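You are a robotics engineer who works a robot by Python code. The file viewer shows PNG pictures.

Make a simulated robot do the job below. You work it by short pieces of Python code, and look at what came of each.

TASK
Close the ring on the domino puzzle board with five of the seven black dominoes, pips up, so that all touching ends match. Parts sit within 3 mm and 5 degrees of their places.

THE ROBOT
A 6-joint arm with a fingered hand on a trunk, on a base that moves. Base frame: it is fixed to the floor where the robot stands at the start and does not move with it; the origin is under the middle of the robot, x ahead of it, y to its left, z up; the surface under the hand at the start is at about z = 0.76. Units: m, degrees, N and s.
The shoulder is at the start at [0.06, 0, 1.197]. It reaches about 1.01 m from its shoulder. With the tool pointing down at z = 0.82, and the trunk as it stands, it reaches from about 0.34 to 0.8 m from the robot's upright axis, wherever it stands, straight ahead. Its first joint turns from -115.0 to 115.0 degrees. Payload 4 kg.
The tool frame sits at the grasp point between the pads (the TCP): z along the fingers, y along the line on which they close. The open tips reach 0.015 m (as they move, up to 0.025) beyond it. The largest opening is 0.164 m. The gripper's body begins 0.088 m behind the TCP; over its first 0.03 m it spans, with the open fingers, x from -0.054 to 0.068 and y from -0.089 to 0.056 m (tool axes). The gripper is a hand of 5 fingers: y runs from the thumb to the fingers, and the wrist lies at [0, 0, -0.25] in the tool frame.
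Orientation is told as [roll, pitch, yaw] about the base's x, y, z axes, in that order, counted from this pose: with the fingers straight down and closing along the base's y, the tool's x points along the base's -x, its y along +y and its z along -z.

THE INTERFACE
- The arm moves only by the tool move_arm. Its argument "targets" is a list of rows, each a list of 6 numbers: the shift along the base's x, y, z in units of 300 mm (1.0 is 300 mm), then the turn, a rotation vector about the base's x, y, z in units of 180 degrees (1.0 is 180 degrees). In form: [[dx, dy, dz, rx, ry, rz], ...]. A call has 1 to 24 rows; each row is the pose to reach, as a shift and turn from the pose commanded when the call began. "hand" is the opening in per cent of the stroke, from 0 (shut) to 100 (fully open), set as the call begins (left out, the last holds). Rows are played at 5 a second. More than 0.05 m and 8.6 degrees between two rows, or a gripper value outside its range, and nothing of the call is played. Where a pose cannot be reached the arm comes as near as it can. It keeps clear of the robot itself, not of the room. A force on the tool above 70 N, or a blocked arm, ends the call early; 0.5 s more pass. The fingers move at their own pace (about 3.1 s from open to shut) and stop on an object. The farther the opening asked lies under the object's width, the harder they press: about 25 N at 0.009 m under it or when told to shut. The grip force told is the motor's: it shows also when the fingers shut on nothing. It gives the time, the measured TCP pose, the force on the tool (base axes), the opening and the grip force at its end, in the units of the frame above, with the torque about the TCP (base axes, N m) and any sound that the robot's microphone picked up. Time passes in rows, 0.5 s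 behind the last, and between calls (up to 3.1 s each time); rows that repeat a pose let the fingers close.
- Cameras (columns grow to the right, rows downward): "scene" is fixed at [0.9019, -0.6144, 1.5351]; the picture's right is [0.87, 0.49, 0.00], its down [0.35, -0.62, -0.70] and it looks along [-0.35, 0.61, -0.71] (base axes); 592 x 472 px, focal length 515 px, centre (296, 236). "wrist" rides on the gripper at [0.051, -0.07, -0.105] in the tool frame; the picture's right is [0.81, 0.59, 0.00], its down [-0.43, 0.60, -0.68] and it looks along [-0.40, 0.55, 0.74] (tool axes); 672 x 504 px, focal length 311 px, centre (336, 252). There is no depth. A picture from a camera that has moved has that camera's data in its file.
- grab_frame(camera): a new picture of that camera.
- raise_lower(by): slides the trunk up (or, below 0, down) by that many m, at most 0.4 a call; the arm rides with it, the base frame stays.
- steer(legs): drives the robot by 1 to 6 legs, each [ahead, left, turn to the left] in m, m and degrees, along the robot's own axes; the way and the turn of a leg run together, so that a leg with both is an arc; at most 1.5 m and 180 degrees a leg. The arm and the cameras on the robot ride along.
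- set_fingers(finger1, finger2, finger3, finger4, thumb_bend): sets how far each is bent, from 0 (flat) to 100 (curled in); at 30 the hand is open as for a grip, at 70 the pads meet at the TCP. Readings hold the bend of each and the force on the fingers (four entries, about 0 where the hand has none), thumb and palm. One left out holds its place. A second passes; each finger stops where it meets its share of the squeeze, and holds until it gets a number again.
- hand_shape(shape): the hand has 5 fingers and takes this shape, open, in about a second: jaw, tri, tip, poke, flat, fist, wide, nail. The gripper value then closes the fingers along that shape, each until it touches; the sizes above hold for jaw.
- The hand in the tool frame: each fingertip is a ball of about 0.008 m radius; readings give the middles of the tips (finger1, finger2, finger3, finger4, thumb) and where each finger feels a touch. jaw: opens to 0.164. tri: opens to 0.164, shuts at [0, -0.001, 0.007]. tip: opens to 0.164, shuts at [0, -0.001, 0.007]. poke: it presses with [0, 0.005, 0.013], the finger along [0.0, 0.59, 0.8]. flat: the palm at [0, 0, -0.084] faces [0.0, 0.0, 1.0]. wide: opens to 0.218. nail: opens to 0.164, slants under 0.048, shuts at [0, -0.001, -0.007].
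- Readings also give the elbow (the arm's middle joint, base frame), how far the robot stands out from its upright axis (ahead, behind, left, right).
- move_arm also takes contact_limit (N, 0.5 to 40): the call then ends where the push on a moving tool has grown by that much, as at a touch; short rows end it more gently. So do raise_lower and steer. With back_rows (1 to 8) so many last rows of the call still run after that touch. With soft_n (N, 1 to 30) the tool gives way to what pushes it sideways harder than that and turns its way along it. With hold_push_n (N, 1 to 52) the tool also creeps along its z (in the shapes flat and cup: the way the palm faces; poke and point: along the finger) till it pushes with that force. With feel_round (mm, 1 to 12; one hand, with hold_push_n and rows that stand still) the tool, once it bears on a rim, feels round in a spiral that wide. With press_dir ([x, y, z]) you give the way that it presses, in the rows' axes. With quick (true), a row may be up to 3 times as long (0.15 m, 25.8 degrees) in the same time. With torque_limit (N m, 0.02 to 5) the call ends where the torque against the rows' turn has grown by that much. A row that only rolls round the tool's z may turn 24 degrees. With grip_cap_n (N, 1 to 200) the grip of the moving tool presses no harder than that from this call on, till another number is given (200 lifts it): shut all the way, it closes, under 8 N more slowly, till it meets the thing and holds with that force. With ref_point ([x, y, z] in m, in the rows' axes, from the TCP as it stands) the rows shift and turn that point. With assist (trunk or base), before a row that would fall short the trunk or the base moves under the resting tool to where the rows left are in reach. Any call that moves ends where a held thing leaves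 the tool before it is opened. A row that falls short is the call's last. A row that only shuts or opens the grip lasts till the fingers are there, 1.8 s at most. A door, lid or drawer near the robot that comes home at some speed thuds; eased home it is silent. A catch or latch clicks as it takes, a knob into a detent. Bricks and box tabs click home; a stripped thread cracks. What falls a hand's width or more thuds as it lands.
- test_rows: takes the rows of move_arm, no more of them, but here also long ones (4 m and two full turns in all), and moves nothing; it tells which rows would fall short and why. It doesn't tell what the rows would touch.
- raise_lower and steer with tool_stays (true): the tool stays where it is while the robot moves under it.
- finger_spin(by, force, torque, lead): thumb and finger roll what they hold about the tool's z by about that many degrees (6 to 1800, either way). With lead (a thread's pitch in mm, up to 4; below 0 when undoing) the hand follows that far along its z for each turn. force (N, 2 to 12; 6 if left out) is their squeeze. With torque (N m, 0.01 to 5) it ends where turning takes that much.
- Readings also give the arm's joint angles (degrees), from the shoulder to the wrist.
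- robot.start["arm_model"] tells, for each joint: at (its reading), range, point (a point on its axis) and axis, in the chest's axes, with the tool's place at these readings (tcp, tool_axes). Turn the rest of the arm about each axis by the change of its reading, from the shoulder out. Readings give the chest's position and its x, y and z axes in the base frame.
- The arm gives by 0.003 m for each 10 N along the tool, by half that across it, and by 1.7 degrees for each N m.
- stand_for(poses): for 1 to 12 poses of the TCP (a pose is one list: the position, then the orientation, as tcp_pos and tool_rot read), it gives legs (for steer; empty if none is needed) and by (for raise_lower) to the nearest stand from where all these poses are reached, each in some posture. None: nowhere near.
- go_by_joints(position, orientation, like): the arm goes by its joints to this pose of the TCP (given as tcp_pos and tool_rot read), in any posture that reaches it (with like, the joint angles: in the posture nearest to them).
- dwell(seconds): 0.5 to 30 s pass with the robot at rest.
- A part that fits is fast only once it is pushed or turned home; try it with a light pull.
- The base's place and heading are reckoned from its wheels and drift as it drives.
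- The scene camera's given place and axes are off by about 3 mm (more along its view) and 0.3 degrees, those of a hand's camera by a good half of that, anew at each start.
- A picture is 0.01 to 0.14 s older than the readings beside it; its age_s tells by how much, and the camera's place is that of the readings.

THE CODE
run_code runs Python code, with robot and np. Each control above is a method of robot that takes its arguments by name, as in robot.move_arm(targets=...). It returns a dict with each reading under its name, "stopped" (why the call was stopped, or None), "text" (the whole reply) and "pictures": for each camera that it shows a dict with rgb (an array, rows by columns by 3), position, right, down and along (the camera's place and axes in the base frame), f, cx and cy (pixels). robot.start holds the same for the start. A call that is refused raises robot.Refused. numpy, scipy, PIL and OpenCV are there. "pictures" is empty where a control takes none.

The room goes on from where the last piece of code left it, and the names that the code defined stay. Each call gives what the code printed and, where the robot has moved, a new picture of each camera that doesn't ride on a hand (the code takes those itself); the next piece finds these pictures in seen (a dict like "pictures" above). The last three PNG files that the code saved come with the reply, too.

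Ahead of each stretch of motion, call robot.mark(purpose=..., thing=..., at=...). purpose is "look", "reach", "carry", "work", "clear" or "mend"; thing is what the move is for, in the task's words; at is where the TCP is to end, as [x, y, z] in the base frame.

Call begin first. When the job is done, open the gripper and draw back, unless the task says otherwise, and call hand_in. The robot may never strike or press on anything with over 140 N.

Request:
begin()

```text
The code runs in /workdir/runs/start0.
t: 0.0
tcp_pos: [0.5149, -0.0704, 1.0645]
tool_rot: [0.0, 0.1, 0.0]
ft_force: [-0.1, 0.0, 0.3]
wrist_torque: [-0.02, 0.0, -0.01]
gripper_width: 0.1639
gripper_force: 0.1
shape: jaw
bend: [30.0, 30.0, 30.0, 30.0, 30.0]
finger forces: [0.0, 0.0, 0.0, 0.0, 0.0, 0.1]
fingertips: [[0.085, -0.0276, 0.0071], [0.0524, 0.0729, 0.0072], [-0.0525, 0.0729, 0.0065], [-0.0853, -0.028, 0.0072], [0.0004, -0.0903, 0.0069]]
joint angles: [8.9, 12.7, 0.0, 115.1, 0.0, 52.2, -98.9]
elbow: [0.1757, -0.0179, 1.5315]
trunk travel left (down, up): [-0.725, 0.265]
robot x, y, heading: [-0.0024, -0.0003, 0.0]
stands out: [0.611, 0.308, 0.308, 0.308]
chest position: [0.0009, 0.0008, 1.1969]
chest axes: [[1.0, 0.0, -0.0011], [0.0, 1.0, -0.0006], [0.0011, 0.0006, 1.0]]
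at 0 s; pictures: scene
```

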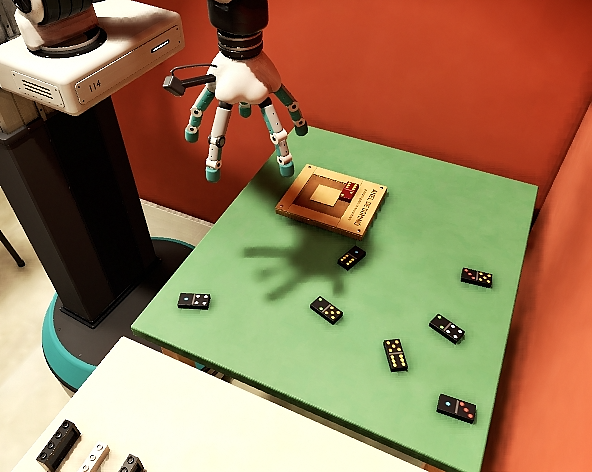

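```python
import numpy as np, cv2
from PIL import Image
print(robot.start.keys())
for k,v in robot.start.items():
    if k not in('pictures','text'): print(k,v)
s=robot.grab_frame(camera='scene'); w=robot.grab_frame(camera='wrist')
print(s.keys())
S=s['pictures']['scene']; W=w['pictures']['wrist']
for P in (S,W): print({k:v for k,v in P.items() if k!='rgb'})
Image.fromarray(W['rgb']).resize((1344,1008),Image.LANCZOS).save('w0.png')
Image.fromarray(S['rgb'][140:440,160:520]).resize((1440,1200),Image.LANCZOS).save('s0.png')
Image.fromarray(S['rgb'][150:250,265:400]).resize((1350,1000),Image.BICUBIC).save('s1.png')
```

```text
dict_keys(['stopped', 'text', 't', 'tcp_pos', 'tool_rot', 'ft_force', 'wrist_torque', 'gripper_width', 'gripper_force', 'shape', 'bend', 'finger forces', 'fingertips', 'joint angles', 'elbow', 'trunk travel left (down, up)', 'robot x, y, heading', 'stands out', 'chest position', 'chest axes', 'pictures', 'arm_model'])
stopped None
t 0.0
tcp_pos [0.5149, -0.0704, 1.0645]
tool_rot [0.0, 0.1, 0.0]
ft_force [-0.1, 0.0, 0.3]
wrist_torque [-0.02, 0.0, -0.01]
gripper_width 0.1639
gripper_force 0.1
shape jaw
bend [30.0, 30.0, 30.0, 30.0, 30.0]
finger forces [0.0, 0.0, 0.0, 0.0, 0.0, 0.1]
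fingertips [[0.085, -0.0276, 0.0071], [0.0524, 0.0729, 0.0072], [-0.0525, 0.0729, 0.0065], [-0.0853, -0.028, 0.0072], [0.0004, -0.0903, 0.0069]]
joint angles [8.9, 12.7, 0.0, 115.1, 0.0, 52.2, -98.9]
elbow [0.1757, -0.0179, 1.5315]
trunk travel left (down, up) [-0.725, 0.265]
robot x, y, heading [-0.0024, -0.0003, 0.0]
stands out [0.611, 0.308, 0.308, 0.308]
chest position [0.0009, 0.0008, 1.1969]
chest axes [[1.0, 0.0, -0.0011], [0.0, 1.0, -0.0006], [0.0011, 0.0006, 1.0]]
arm_model {'at': [8.92, 12.72, 0.0, 115.13, -0.01, 52.16, -98.91], 'range': [[-112.0, 112.0], [-18.0, 155.0], [0.0, 0.0], [2.0, 147.0], [-164.0, 164.0], [-81.0, 81.0], [-172.0, 172.0]], 'point': [[0.0588, -0.0007, -0.0996], [0.0586, -0.0007, 0.0004], [0.0815, -0.0044, 0.1037], [0.1725, -0.0189, 0.336], [0.2971, -0.0384, 0.2876], [0.5118, -0.0719, 0.1192], [0.5118, -0.0719, 0.0492]], 'axis': [[0.0011, 0.0006, -1.0], [0.155, 0.9879, 0.0008], [0.0, 0.0, 0.0], [0.155, 0.9879, 0.0008], [0.7808, -0.122, -0.6127], [0.1549, 0.9879, 0.0007], [0.0011, 0.0005, -1.0]], 'slides': [False, False, False, False, False, False, False], 'tcp': [0.512, -0.0718, -0.1309], 'tool_axes': [[-1.0, 0.0, -0.0011], [0.0, 1.0, 0.0005], [0.0011, 0.0005, -1.0]]}
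dict_keys(['stopped', 'text', 'taken', 'pictures'])
{'position': array([ 0.9019, -0.6144,  1.5351]), 'right': array([0.8699, 0.4931, 0.    ]), 'down': array([ 0.3521, -0.6211, -0.7002]), 'along': array([-0.3453,  0.6092, -0.7139]), 'f': 514.9, 'cx': 296.0, 'cy': 236.0, 'age_s': 0.094}
{'position': array([ 0.4635, -0.1415,  1.1685]), 'right': array([-0.8086,  0.5883,  0.0009]), 'down': array([0.4336, 0.5948, 0.6768]), 'along': array([ 0.3977,  0.5477, -0.7361]), 'f': 310.9, 'cx': 336.0, 'cy': 252.0, 'age_s': 0.034}
at 0 s; pictures: w0.png, s0.png, s1.png
```

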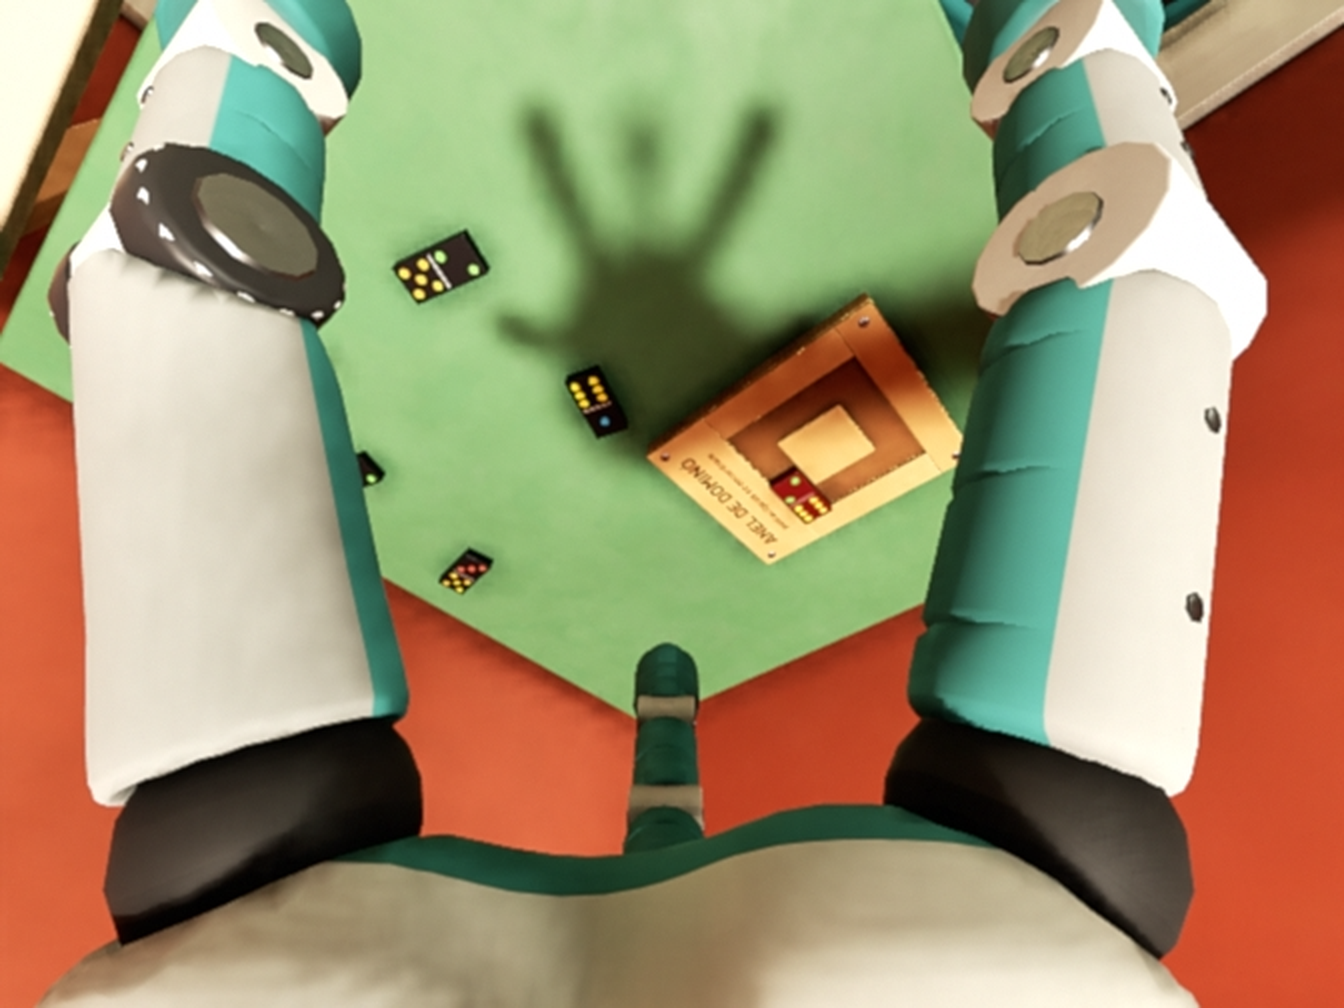

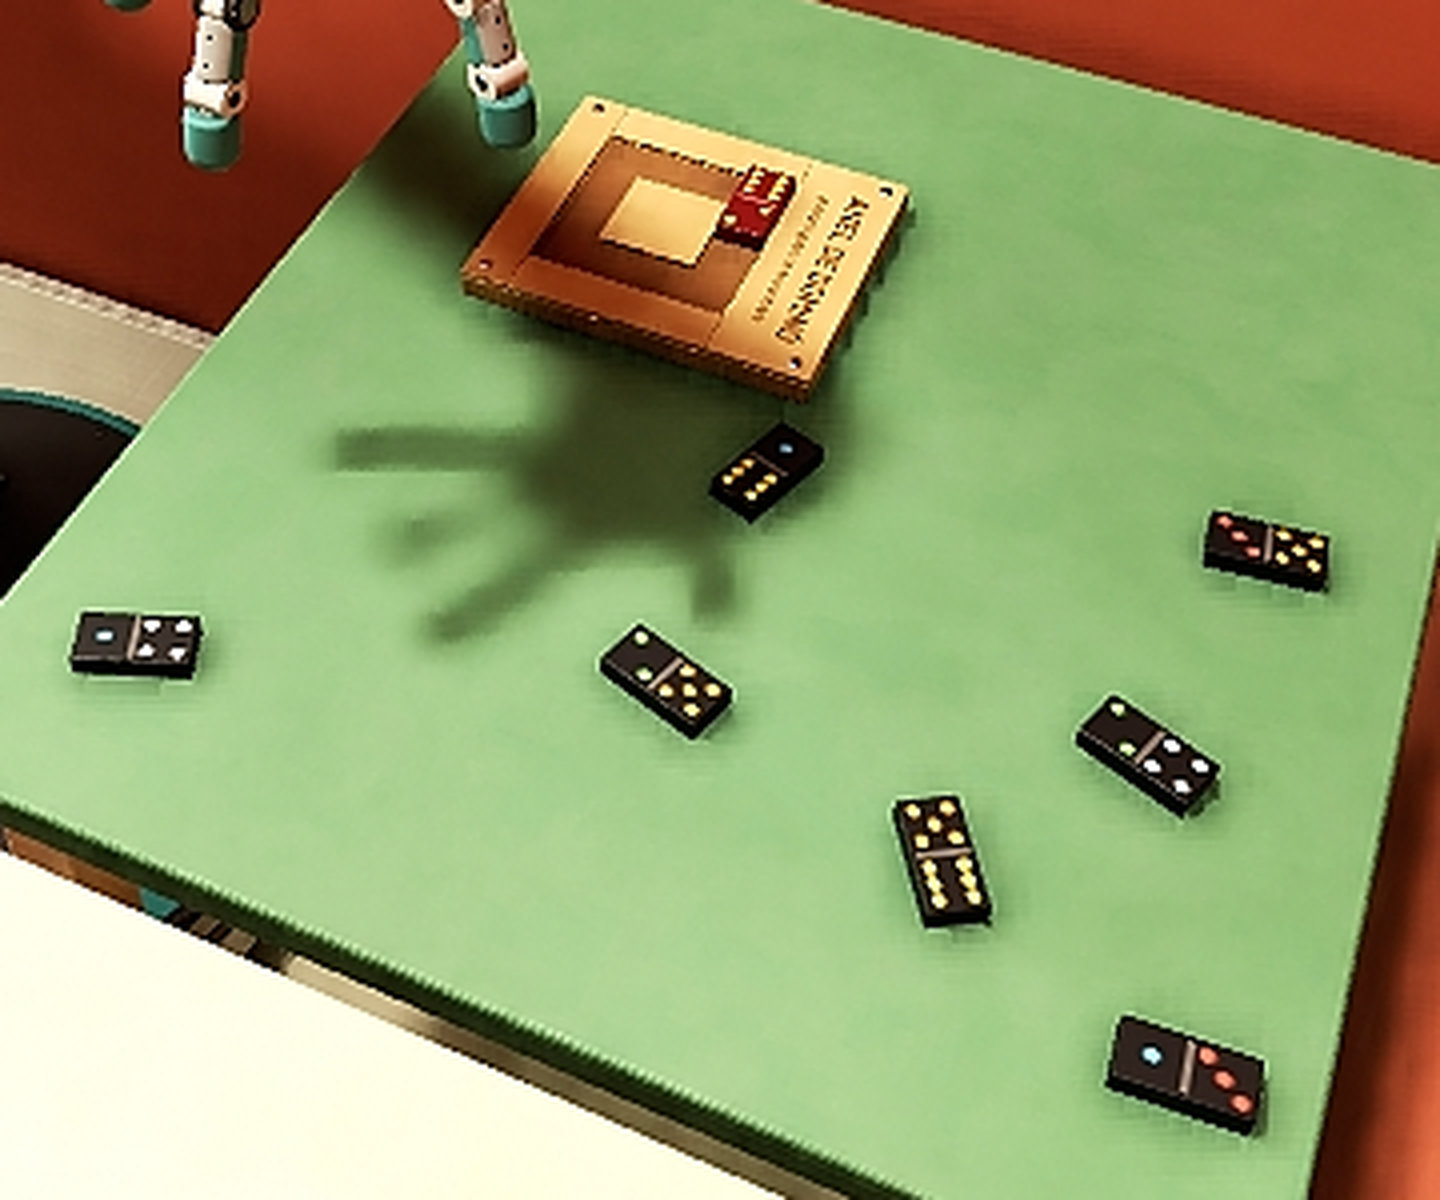

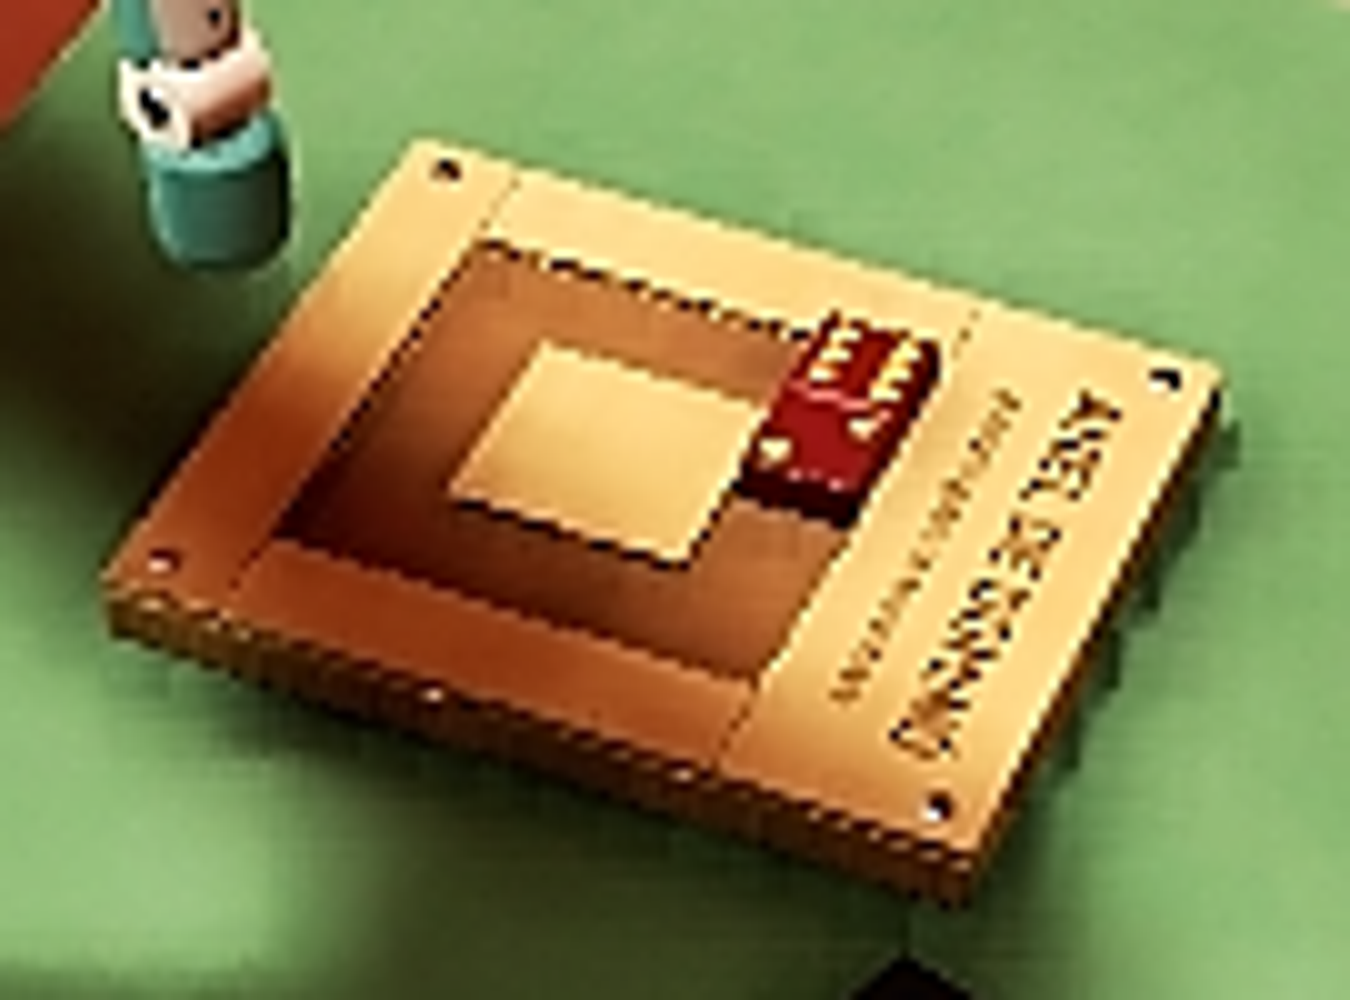

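```python
def grab(cam,n=1):
    Ps=[robot.grab_frame(camera=cam)['pictures'][cam] for _ in range(n)]
    P=dict(Ps[-1]); P['rgb']=np.mean([p['rgb'].astype(float) for p in Ps],0).round().astype(np.uint8)
    return P
def proj(P,X):
    X=np.asarray(X,float); d=X-P['position']
    z=d@P['along']
    return np.stack([P['cx']+P['f']*(d@P['right'])/z, P['cy']+P['f']*(d@P['down'])/z],-1)
def ray(P,u,v):
    d=P['along']+P['right']*(u-P['cx'])/P['f']+P['down']*(v-P['cy'])/P['f']; return d/np.linalg.norm(d)
def onz(P,u,v,z):
    d=ray(P,u,v); return P['position']+d*(z-P['position'][2])/d[2]
def rect(P,x0,x1,y0,y1,z,res=0.0002,grid=0.01,off=0.5):
    # top view: x up, y left
    ys=np.arange(y1,y0,-res); xs=np.arange(x1,x0,-res)
    Y,X=np.meshgrid(ys,xs)
    uv=proj(P,np.stack([X,Y,np.full_like(X,z)],-1)).astype(np.float32)-off
    im=cv2.remap(P['rgb'],uv[...,0],uv[...,1],cv2.INTER_CUBIC)
    if grid:
        for x in np.arange(np.ceil(x0/grid)*grid,x1,grid):
            r=int(round((x1-x)/res)); cv2.line(im,(0,r),(12,r),(0,0,255),1); cv2.putText(im,'%.0f'%(x*1000),(14,r+4),0,0.4,(0,0,255),1)
        for y in np.arange(np.ceil(y0/grid)*grid,y1,grid):
            c=int(round((y1-y)/res)); cv2.line(im,(c,0),(c,12),(0,0,255),1); cv2.putText(im,'%.0f'%(y*1000),(c-12,24),0,0.4,(0,0,255),1)
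    return im
def save(im,n): Image.fromarray(im).save(n)
S0=grab('scene',8); W0=grab('wrist',8)
print(onz(S0,341,186,0.77), onz(W0,400,250,0.77))
save(rect(S0,0.42,0.66,-0.02,0.22,0.775),'a.png'); save(rect(W0,0.42,0.66,-0.02,0.22,0.775),'b.png')
save(rect(S0,0.35,1.0,-0.4,0.3,0.77,res=0.0005,grid=0.05),'c.png')
```

```text
[0.5424336  0.22971011 0.77      ] [0.58648264 0.21646951 0.77      ]
at 0 s; pictures: a.png, b.png, c.png
```

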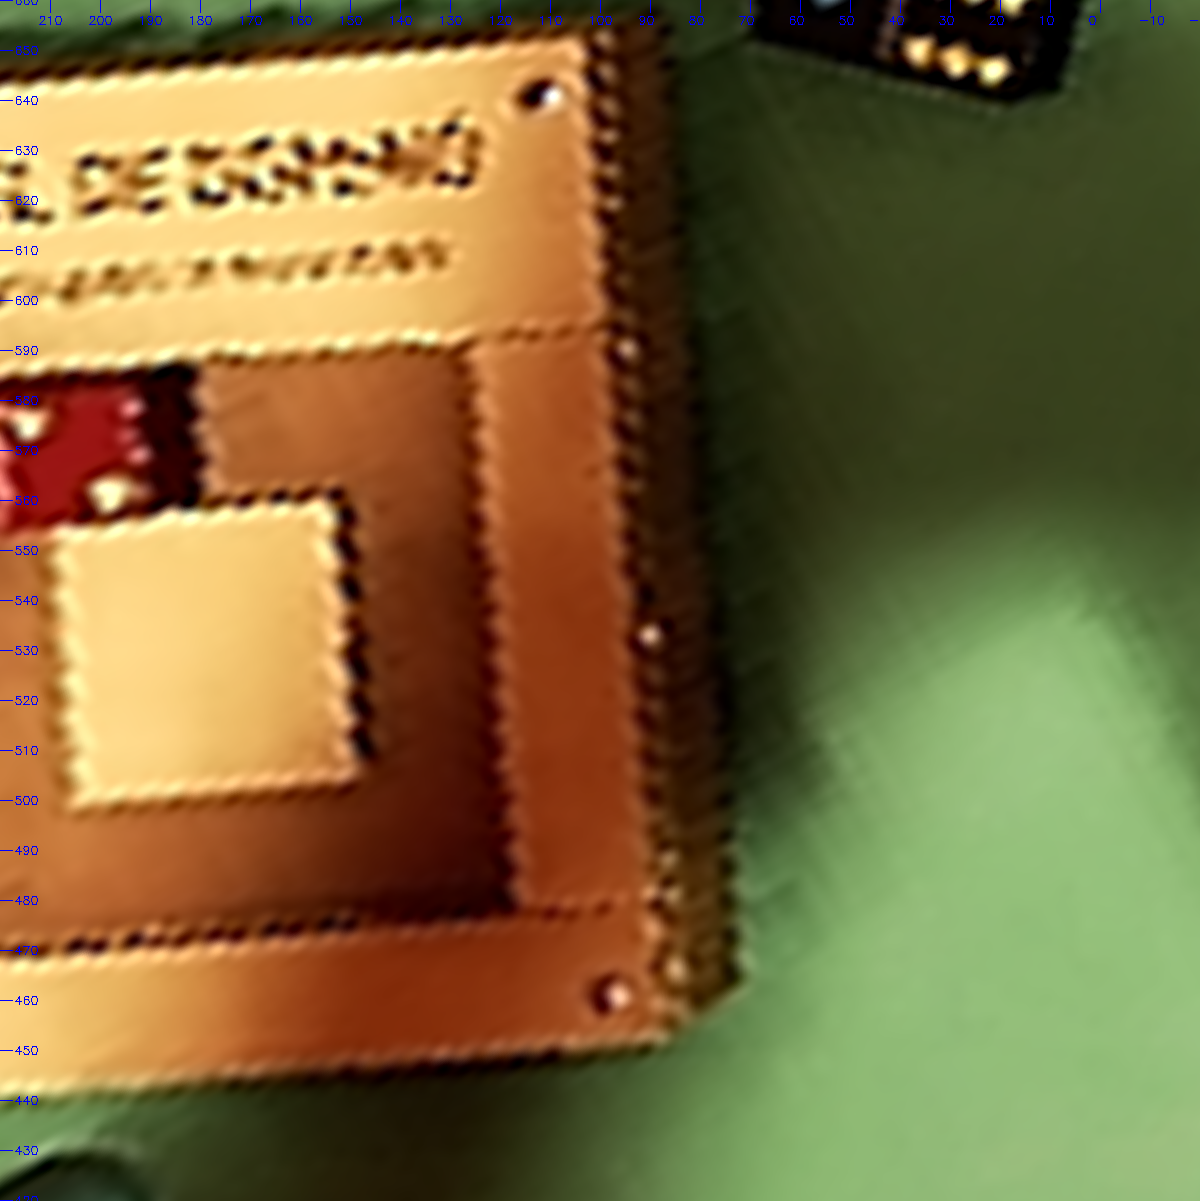

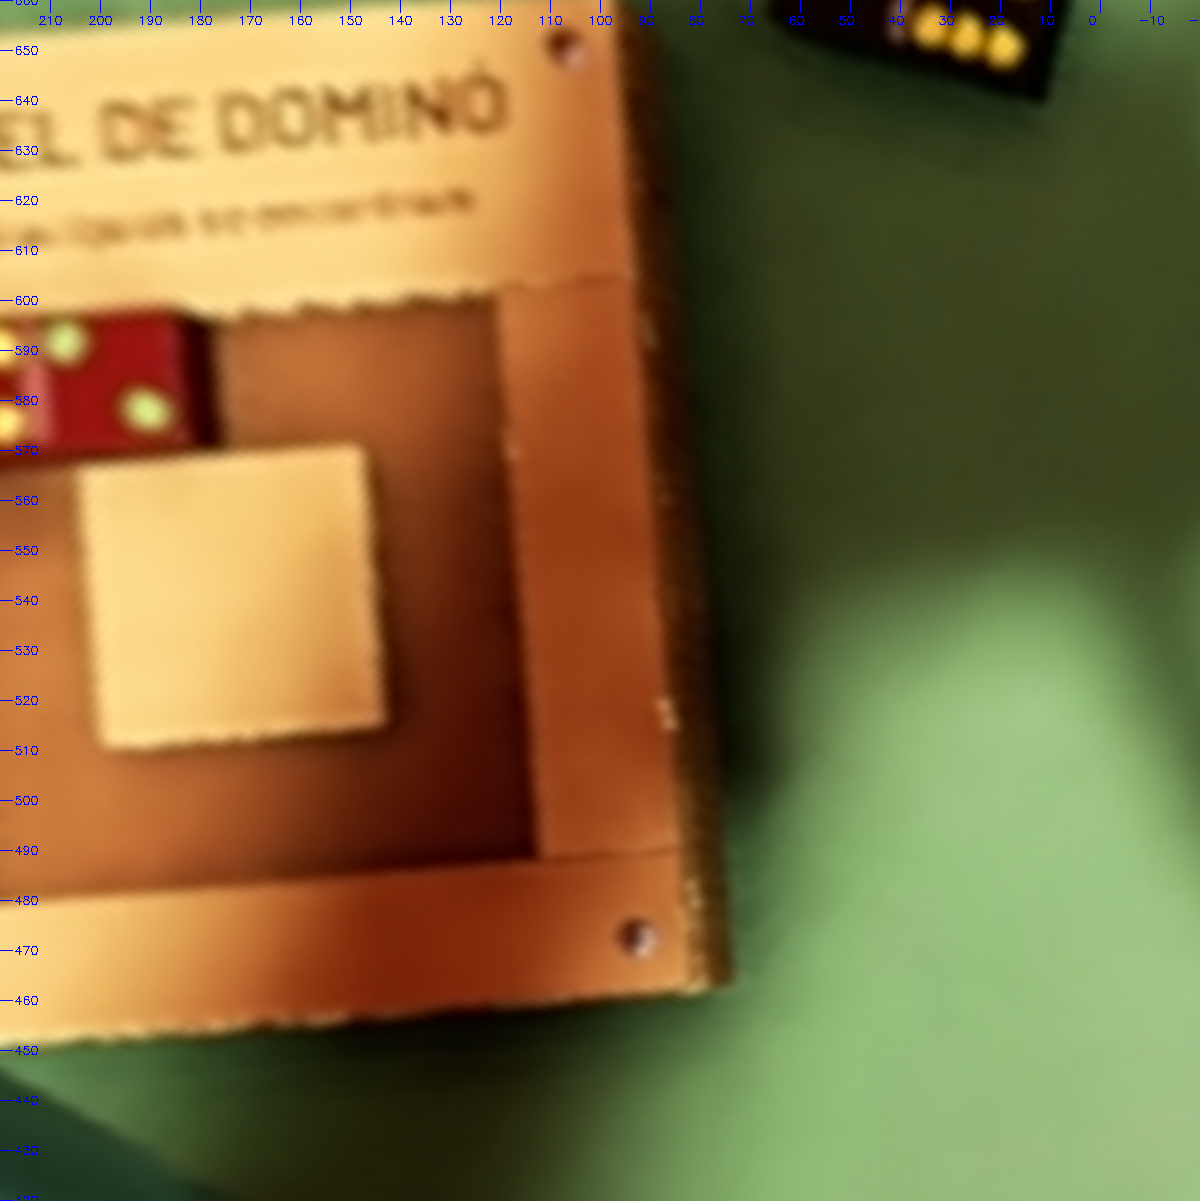

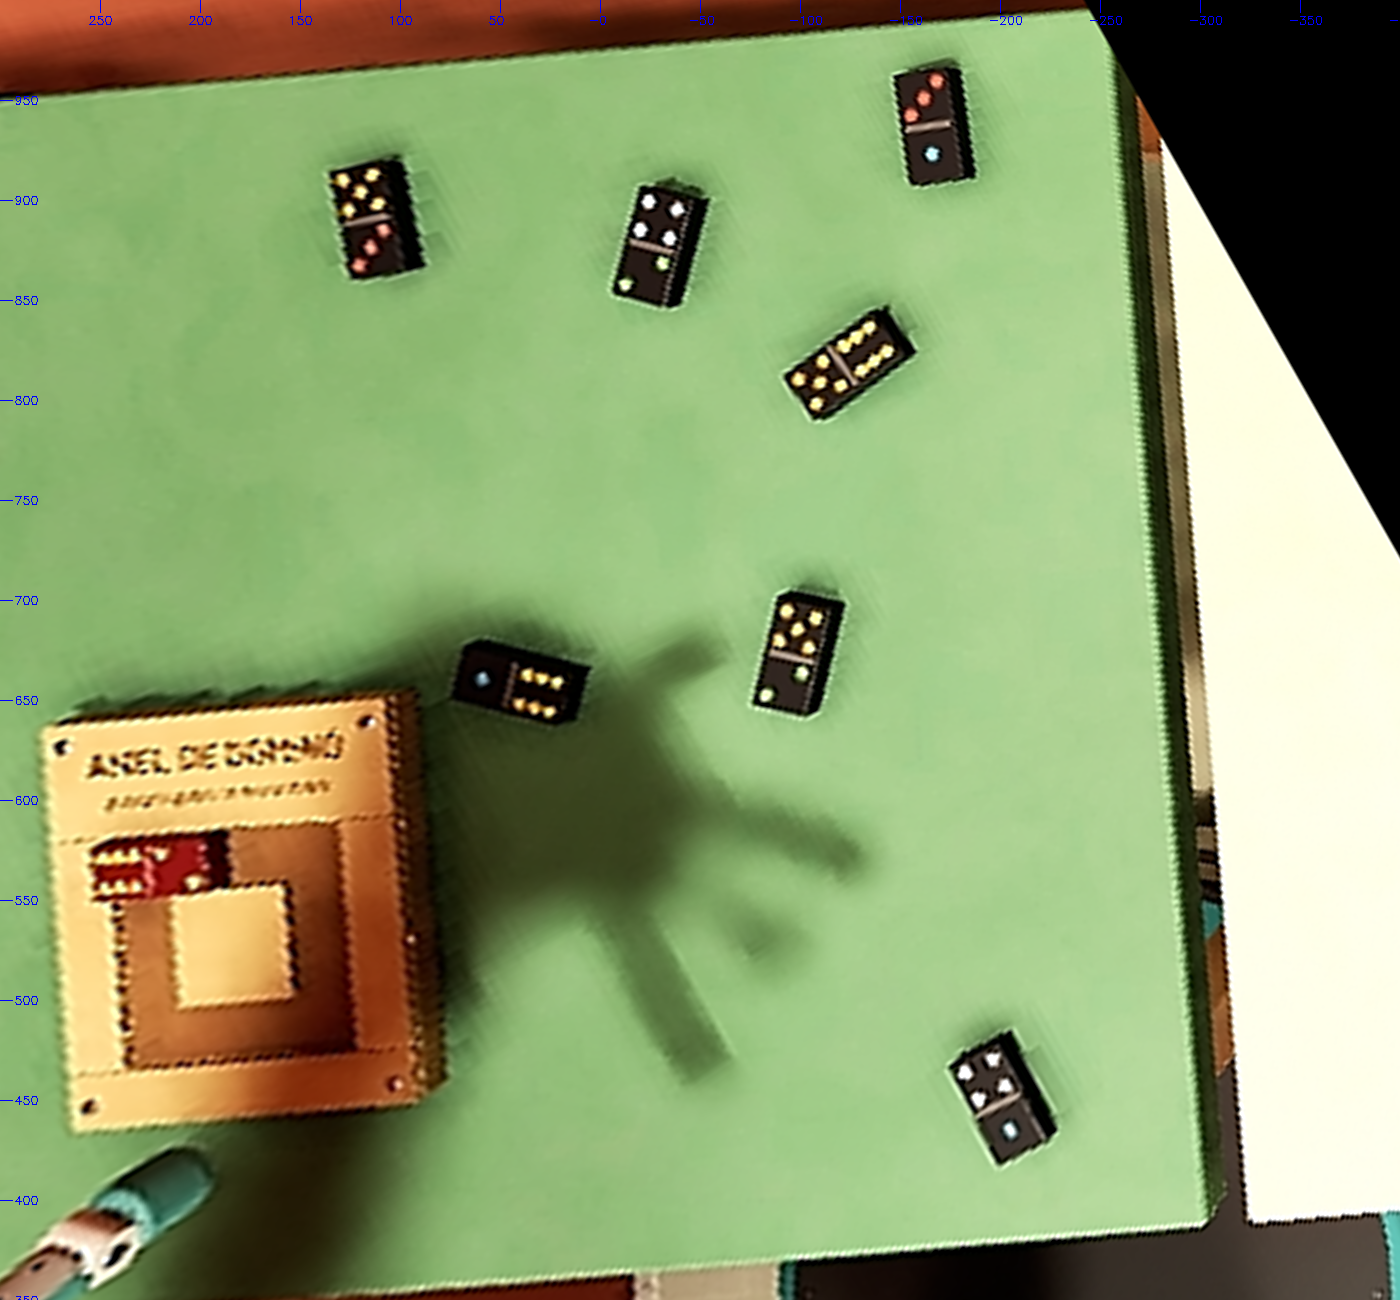

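```python
def tri(obs):
    A=np.zeros((3,3)); b=np.zeros(3)
    for P,(u,v) in obs:
        d=ray(P,u,v); M=np.eye(3)-np.outer(d,d); A+=M; b+=M@P['position']
    X=np.linalg.solve(A,b)
    return X,[np.round(proj(P,X)-np.array(uv),2) for P,uv in obs]
def fromrect(P,c,r,x1,y1,z,res=0.0002):
    return proj(P,[x1-r*res,y1-c*res,z])
for nm,a,b in [('screw1',(543,95),(567,48)),('screw2',(611,996),(636,937)),('isl1',(340,493),(364,447)),('isl2',(358,778),(386,723)),('isl3',(70,808),(103,749)),('pip red',(108,494),(148,411)),('pip red2',(29,424),(65,342)),('pip61',(993,69),(1005,46)),('pip61b',(920,48),(931,28)),('corner bottom',(742,980),(733,985))]:
    print(nm,tri([(S0,fromrect(S0,*a,0.66,0.22,0.775)),(W0,fromrect(W0,*b,0.66,0.22,0.775))]))
for p in [[0.935,-0.165,0.77,0,0,0],[0.88,-0.03,0.77,0,0,0],[0.885,0.11,0.77,0,0,0],[0.82,-0.125,0.77,0,0,0],[0.45,-0.2,0.77,0,0,0]]:
    print(p,robot.stand_for(poses=[p])['text'])
print(robot.stand_for(poses=[[0.935,-0.165,0.77,0,0,0],[0.885,0.11,0.77,0,0,0],[0.45,-0.2,0.77,0,0,0],[0.49,0.15,0.79,0,0,0]])['text'])
Image.fromarray(S0['rgb'][200:472,0:330]).resize((1320,1088),Image.BICUBIC).save('a.png')
```

```text
screw1 (array([0.64500766, 0.09957107, 0.78691649]), [array([-0.13,  0.12]), array([0.05, 0.28])])
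screw2 (array([0.47189837, 0.08083353, 0.7940335 ]), [array([ 0.23, -0.23]), array([-0.02, -0.48])])
isl1 (array([0.56725603, 0.13812946, 0.78819125]), [array([-0.14,  0.15]), array([0.06, 0.33])])
isl2 (array([0.51330083, 0.13085207, 0.79212936]), [array([-0.1 ,  0.09]), array([0.03, 0.26])])
isl3 (array([0.50833009, 0.18459767, 0.79359986]), [array([-0.25,  0.34]), array([0.14, 0.66])])
pip red (array([0.57156625, 0.17232847, 0.79805544]), [array([-0.27,  0.38]), array([0.16, 0.67])])
pip red2 (array([0.58480122, 0.18863338, 0.7972237 ]), [array([-0.24,  0.36]), array([0.16, 0.6 ])])
pip61 (array([0.6480927 , 0.01668432, 0.78074611]), [array([ 0.  , -0.04]), array([-0.  ,  0.02])])
pip61b (array([0.65201974, 0.03164954, 0.78007326]), [array([-0.03, -0.01]), array([0.01, 0.08])])
corner bottom (array([0.46280644, 0.07416943, 0.77283536]), [array([ 0.17, -0.16]), array([ 0.  , -0.33])])
[0.935, -0.165, 0.77, 0, 0, 0] legs: None
by: None
[0.88, -0.03, 0.77, 0, 0, 0] legs: [[0.15, 0.0, 0.0]]
by: -0.1
[0.885, 0.11, 0.77, 0, 0, 0] legs: [[0.15, 0.075, 0.0]]
by: -0.1
[0.82, -0.125, 0.77, 0, 0, 0] legs: [[0.15, 0.0, 0.0]]
by: -0.1
[0.45, -0.2, 0.77, 0, 0, 0] legs: []
by: 0.0
legs: None
by: None
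at 0 s; pictures: scene, a.png
```

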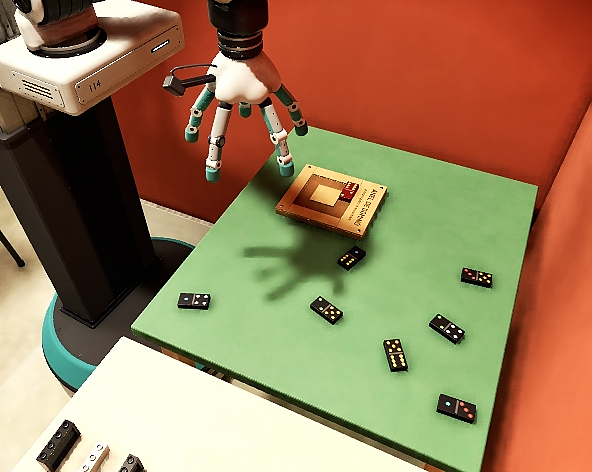

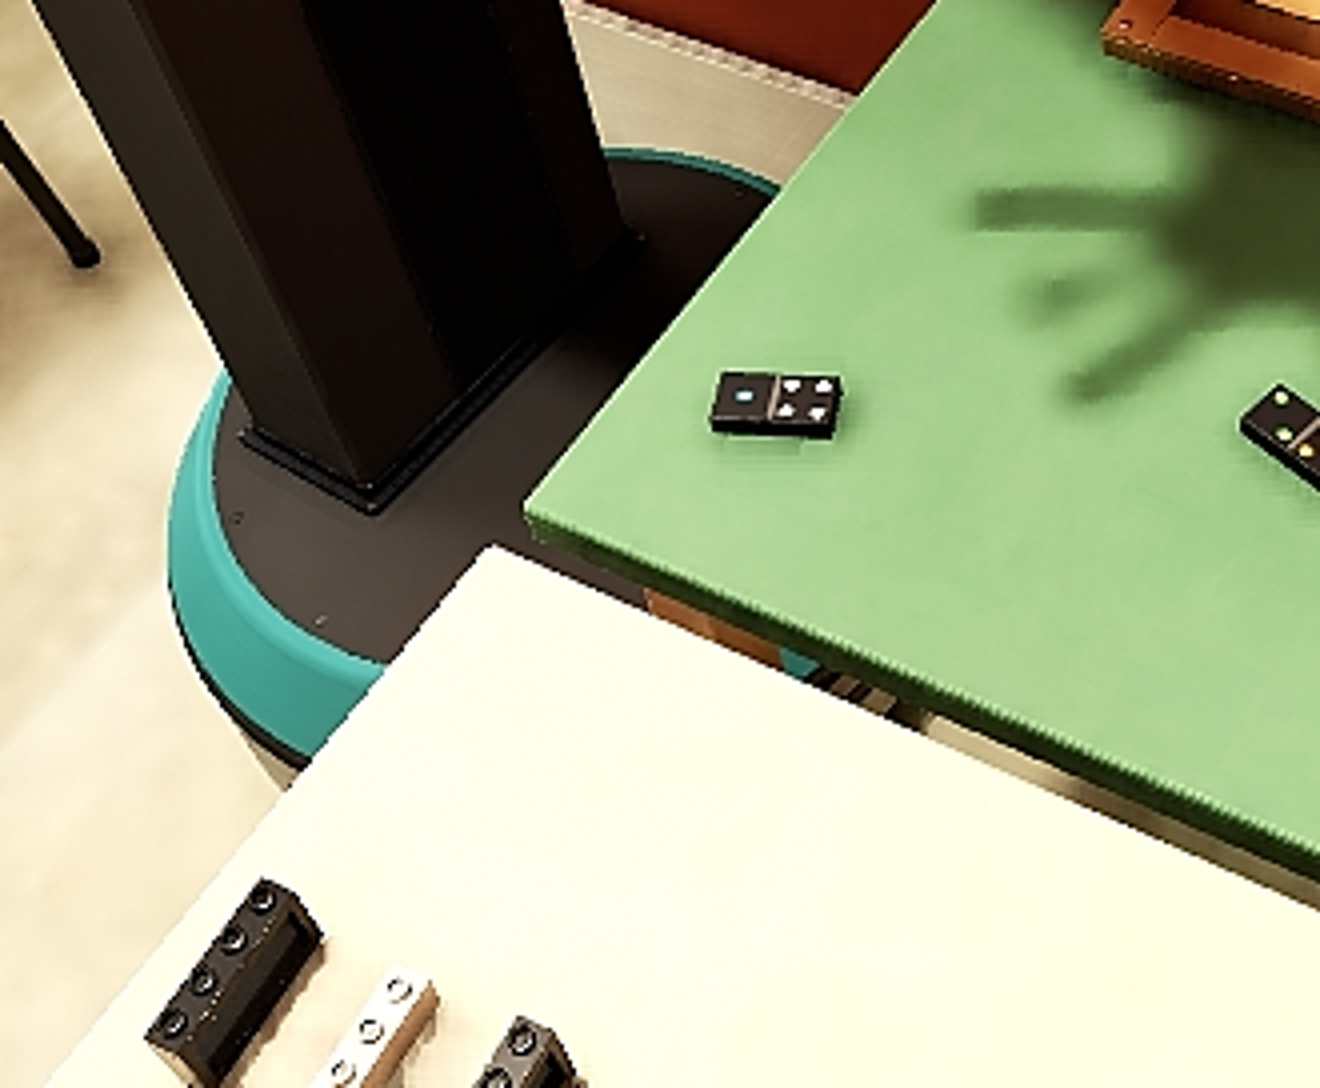

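```python
Image.fromarray(S0['rgb'][60:472,392:592]).resize((600,1236),Image.BICUBIC).save('a.png')
Image.fromarray(S0['rgb'][0:260,0:330]).resize((1320,1040),Image.BICUBIC).save('b.png')
Image.fromarray(W0['rgb']).resize((1344,1008),Image.BICUBIC).save('c.png')
for nm,uv,z in [('table c1',(131.5,328),0.76),('table c2',(537,186),0.76),('table c3',(310,127),0.76),('t edge',(484,471),0.76),('base b1',(146,215),0),('base b2',(207,238),0),('bb top',(142,200),0.08),('bb top',(213,224),0.08),('col',(93,326),0.25),('col',(160,260),0.25),('col',(61,308),0.25)]:
    print(nm,onz(S0,*uv,z).round(3))
for p in [[0.92,-0.165,0.79,0,0,0],[0.91,-0.165,0.79,0,0,0],[0.93,-0.165,0.79,0,0,90],[0.93,-0.165,0.79,0,0,180],[0.93,-0.165,0.79,0,0,-90],[0.93,-0.165,0.85,0,0,0],[0.93,0,0.79,0,0,0],[0.96,0,0.79,0,0,0],[1.2,0,0.79,0,0,0]]:
    print(p,robot.stand_for(poses=[p])['text'])
t0=np.array(robot.start['tcp_pos'])
print(robot.test_rows(targets=[list((np.array([0.93,-0.165,0.775])-t0)/0.3)+[0,0,0]])['text'])
```

```text
table c1 [ 0.384 -0.3    0.76 ]
table c2 [0.935 0.466 0.76 ]
table c3 [0.359 0.419 0.76 ]
t edge [ 1.002 -0.235  0.76 ]
base b1 [-0.471  0.485  0.   ]
base b2 [-0.157  0.503  0.   ]
bb top [-0.477  0.491  0.08 ]
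bb top [-0.128  0.521  0.08 ]
col [-0.061 -0.144  0.25 ]
col [-0.06  0.16  0.25]
col [-0.195 -0.144  0.25 ]
[0.92, -0.165, 0.79, 0, 0, 0] legs: None
by: None
[0.91, -0.165, 0.79, 0, 0, 0] legs: [[0.15, 0.0, 0.0]]
by: -0.1
[0.93, -0.165, 0.79, 0, 0, 90] legs: None
by: None
[0.93, -0.165, 0.79, 0, 0, 180] legs: None
by: None
[0.93, -0.165, 0.79, 0, 0, -90] legs: None
by: None
[0.93, -0.165, 0.85, 0, 0, 0] legs: None
by: None
[0.93, 0, 0.79, 0, 0, 0] legs: [[0.15, 0.0, 0.0]]
by: -0.1
[0.96, 0, 0.79, 0, 0, 0] legs: None
by: None
[1.2, 0, 0.79, 0, 0, 0] legs: None
by: None
would fall short: row 1 (row 1: joint 5 at its end (1 is at the shoulder); short by 0.154 m and 0.0 degrees; no clear posture reaches the last pose from here; it does with the base 0.2 m ahead and 0.0 to the left and the trunk moved by -0.15; with assist the robot looks for a place from which the rows are in reach)
fingertips at the last pose, as now bent (base frame): [[0.843, -0.194, 0.769], [0.875, -0.093, 0.769], [0.981, -0.093, 0.769], [1.013, -0.194, 0.769], [0.928, -0.256, 0.769]]
at 0 s; pictures: scene, a.png, b.png, c.png
```

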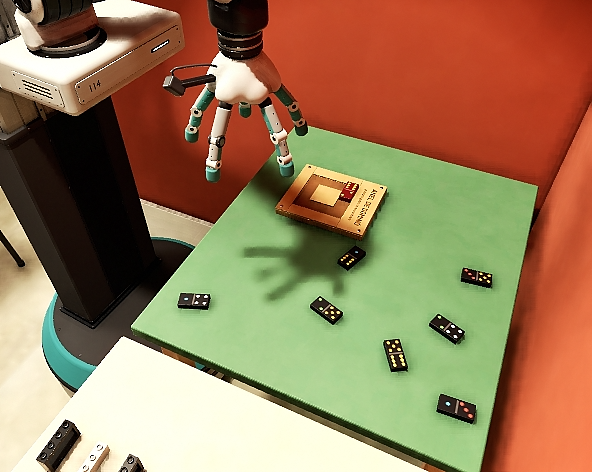

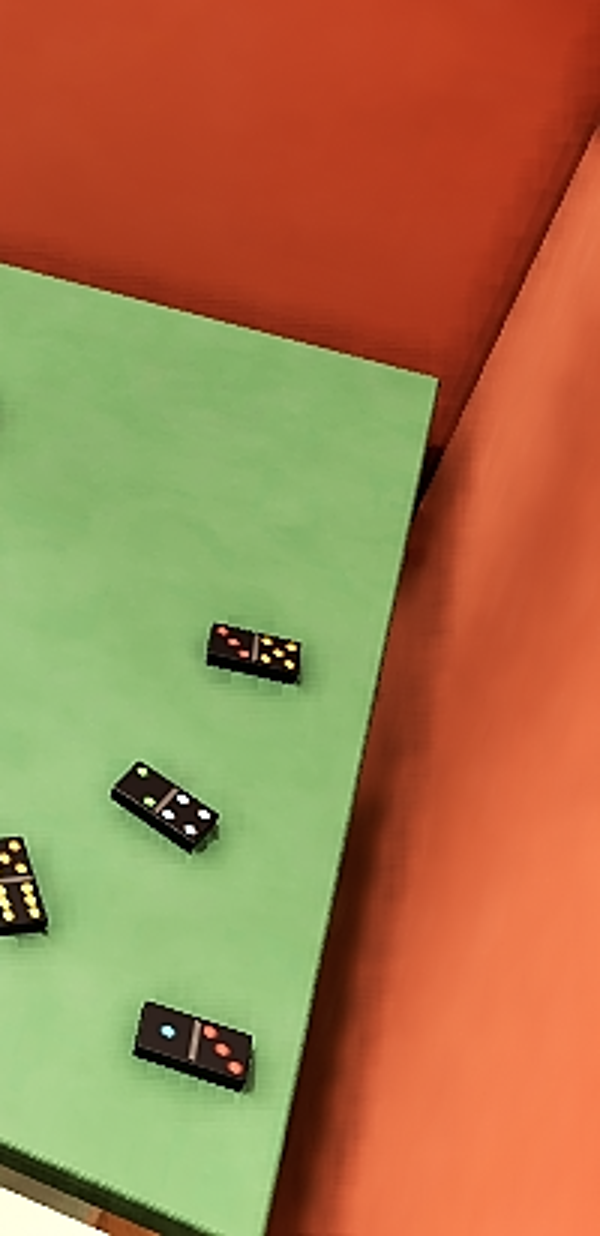

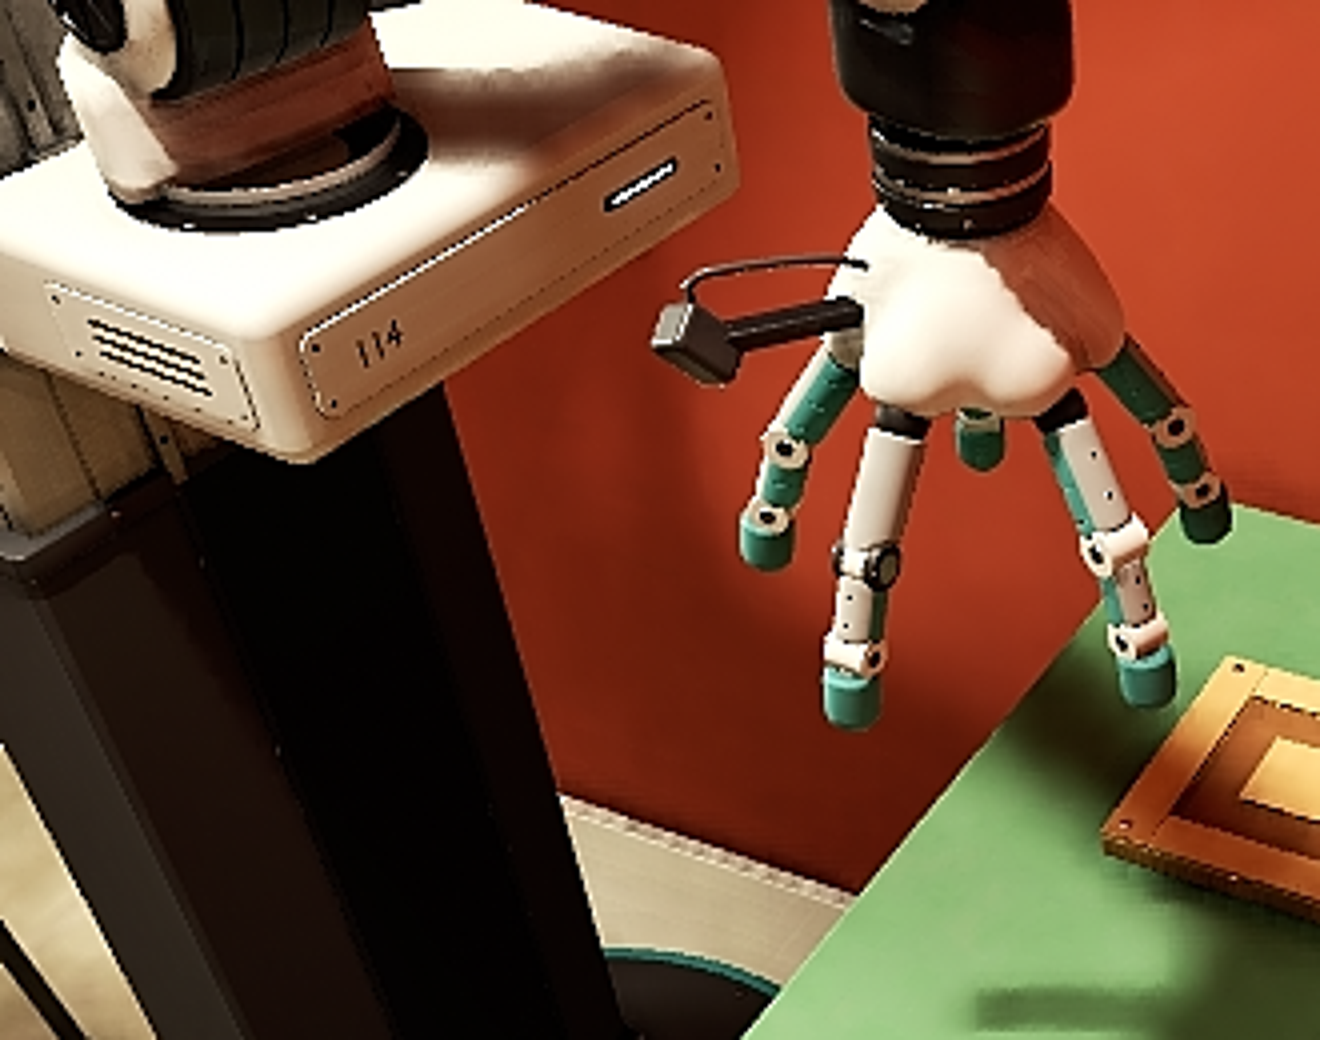

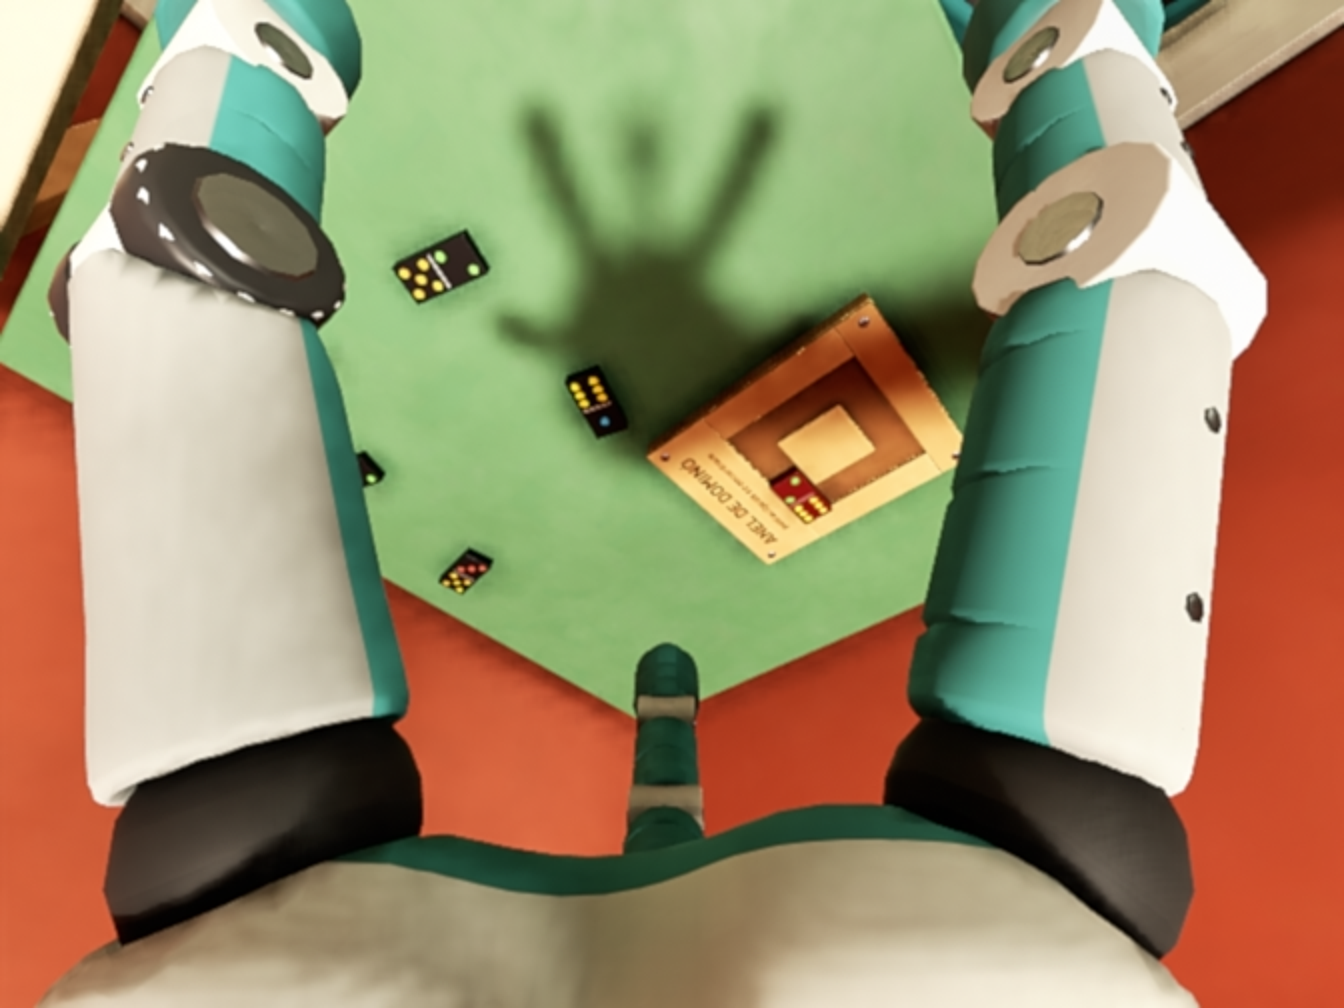

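```python
for z in (0.08,0.1,0.12): print('corner',z,onz(S0,538.5,209,z).round(3))
for uv in [(591,102),(532,232),(560,170)]:
    d=ray(S0,*uv); print(uv,[ (S0['position']+d*(y-S0['position'][1])/d[1]).round(3) for y in (0.55,0.6,0.65)])
for uv in [(162,350),(194,362),(196,366)]:
    d=ray(S0,*uv); print('leg',uv,[ (S0['position']+d*(y-S0['position'][1])/d[1]).round(3) for y in (-0.28,-0.25,-0.22,-0.19)])
for uv in [(45,60),(25,100),(50,65),(20,110)]:
    d=ray(W0,*uv); print('wleg',uv,[ (W0['position']+d*(y-W0['position'][1])/d[1]).round(3) for y in (-0.26,-0.28,-0.3,-0.35)])
for p in [[0,-1.3,0.9,0,0,0],[-0.8,-0.3,0.9,0,0,0],[0.95,0.1,0.79,0,0,0],[0.98,0.1,0.79,0,0,0],[0.95,0.1,1.2,0,0,0],[1.0,0.1,1.2,0,0,0],[0.9,0.3,0.79,0,0,0],[0.9,-0.4,0.79,0,0,0],[0.9,-0.7,0.79,0,0,0]]:
    print(p,robot.stand_for(poses=[p])['text'].replace('\n',' '))
Image.fromarray(S0['rgb'][320:420,140:300]).resize((1280,800),Image.BICUBIC).save('a.png')
Image.fromarray(W0['rgb'][0:100,450:672]).resize((1332,600),Image.BICUBIC).save('b.png')
```

```text
corner 0.08 [1.001 1.264 0.08 ]
corner 0.1 [0.999 1.238 0.1  ]
corner 0.12 [0.998 1.212 0.12 ]
(591, 102) [array([0.97 , 0.55 , 0.947]), array([0.973, 0.6  , 0.922]), array([0.976, 0.65 , 0.897])]
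(532, 232) [array([0.972, 0.55 , 0.553]), array([0.975, 0.6  , 0.511]), array([0.978, 0.65 , 0.469])]
(560, 170) [array([0.971, 0.55 , 0.763]), array([0.974, 0.6  , 0.73 ]), array([0.977, 0.65 , 0.697])]
leg (162, 350) [array([ 0.421, -0.28 ,  0.689]), array([ 0.378, -0.25 ,  0.613]), array([ 0.335, -0.22 ,  0.537]), array([ 0.292, -0.19 ,  0.461])]
leg (194, 362) [array([ 0.501, -0.28 ,  0.712]), array([ 0.465, -0.25 ,  0.638]), array([ 0.429, -0.22 ,  0.564]), array([ 0.393, -0.19 ,  0.49 ])]
leg (196, 366) [array([ 0.503, -0.28 ,  0.7  ]), array([ 0.467, -0.25 ,  0.625]), array([ 0.431, -0.22 ,  0.55 ]), array([ 0.396, -0.19 ,  0.475])]
wleg (45, 60) [array([ 0.747, -0.26 ,  0.799]), array([ 0.795, -0.28 ,  0.737]), array([ 0.843, -0.3  ,  0.674]), array([ 0.963, -0.35 ,  0.518])]
wleg (25, 100) [array([ 0.819, -0.26 ,  0.787]), array([ 0.879, -0.28 ,  0.722]), array([ 0.939, -0.3  ,  0.658]), array([ 1.089, -0.35 ,  0.497])]
wleg (50, 65) [array([ 0.761, -0.26 ,  0.783]), array([ 0.811, -0.28 ,  0.717]), array([ 0.861, -0.3  ,  0.652]), array([ 0.986, -0.35 ,  0.489])]
wleg (20, 110) [array([ 0.84 , -0.26 ,  0.783]), array([ 0.903, -0.28 ,  0.718]), array([ 0.966, -0.3  ,  0.653]), array([ 1.125, -0.35 ,  0.491])]
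[0, -1.3, 0.9, 0, 0, 0] legs: [[0.0, -0.75, 0.0]] by: 0.0
[-0.8, -0.3, 0.9, 0, 0, 0] legs: [[-0.3, 0.0, 0.0], [0.0, 0.0, -60.0]] by: 0.0
[0.95, 0.1, 0.79, 0, 0, 0] legs: None by: None
[0.98, 0.1, 0.79, 0, 0, 0] legs: None by: None
[0.95, 0.1, 1.2, 0, 0, 0] legs: None by: None
[1.0, 0.1, 1.2, 0, 0, 0] legs: None by: None
[0.9, 0.3, 0.79, 0, 0, 0] legs: None by: None
[0.9, -0.4, 0.79, 0, 0, 0] legs: [[0.375, -0.75, 0.0]] by: 0.0
[0.9, -0.7, 0.79, 0, 0, 0] legs: [[0.3, -0.75, 0.0]] by: 0.0
at 0 s; pictures: scene, a.png, b.png
```

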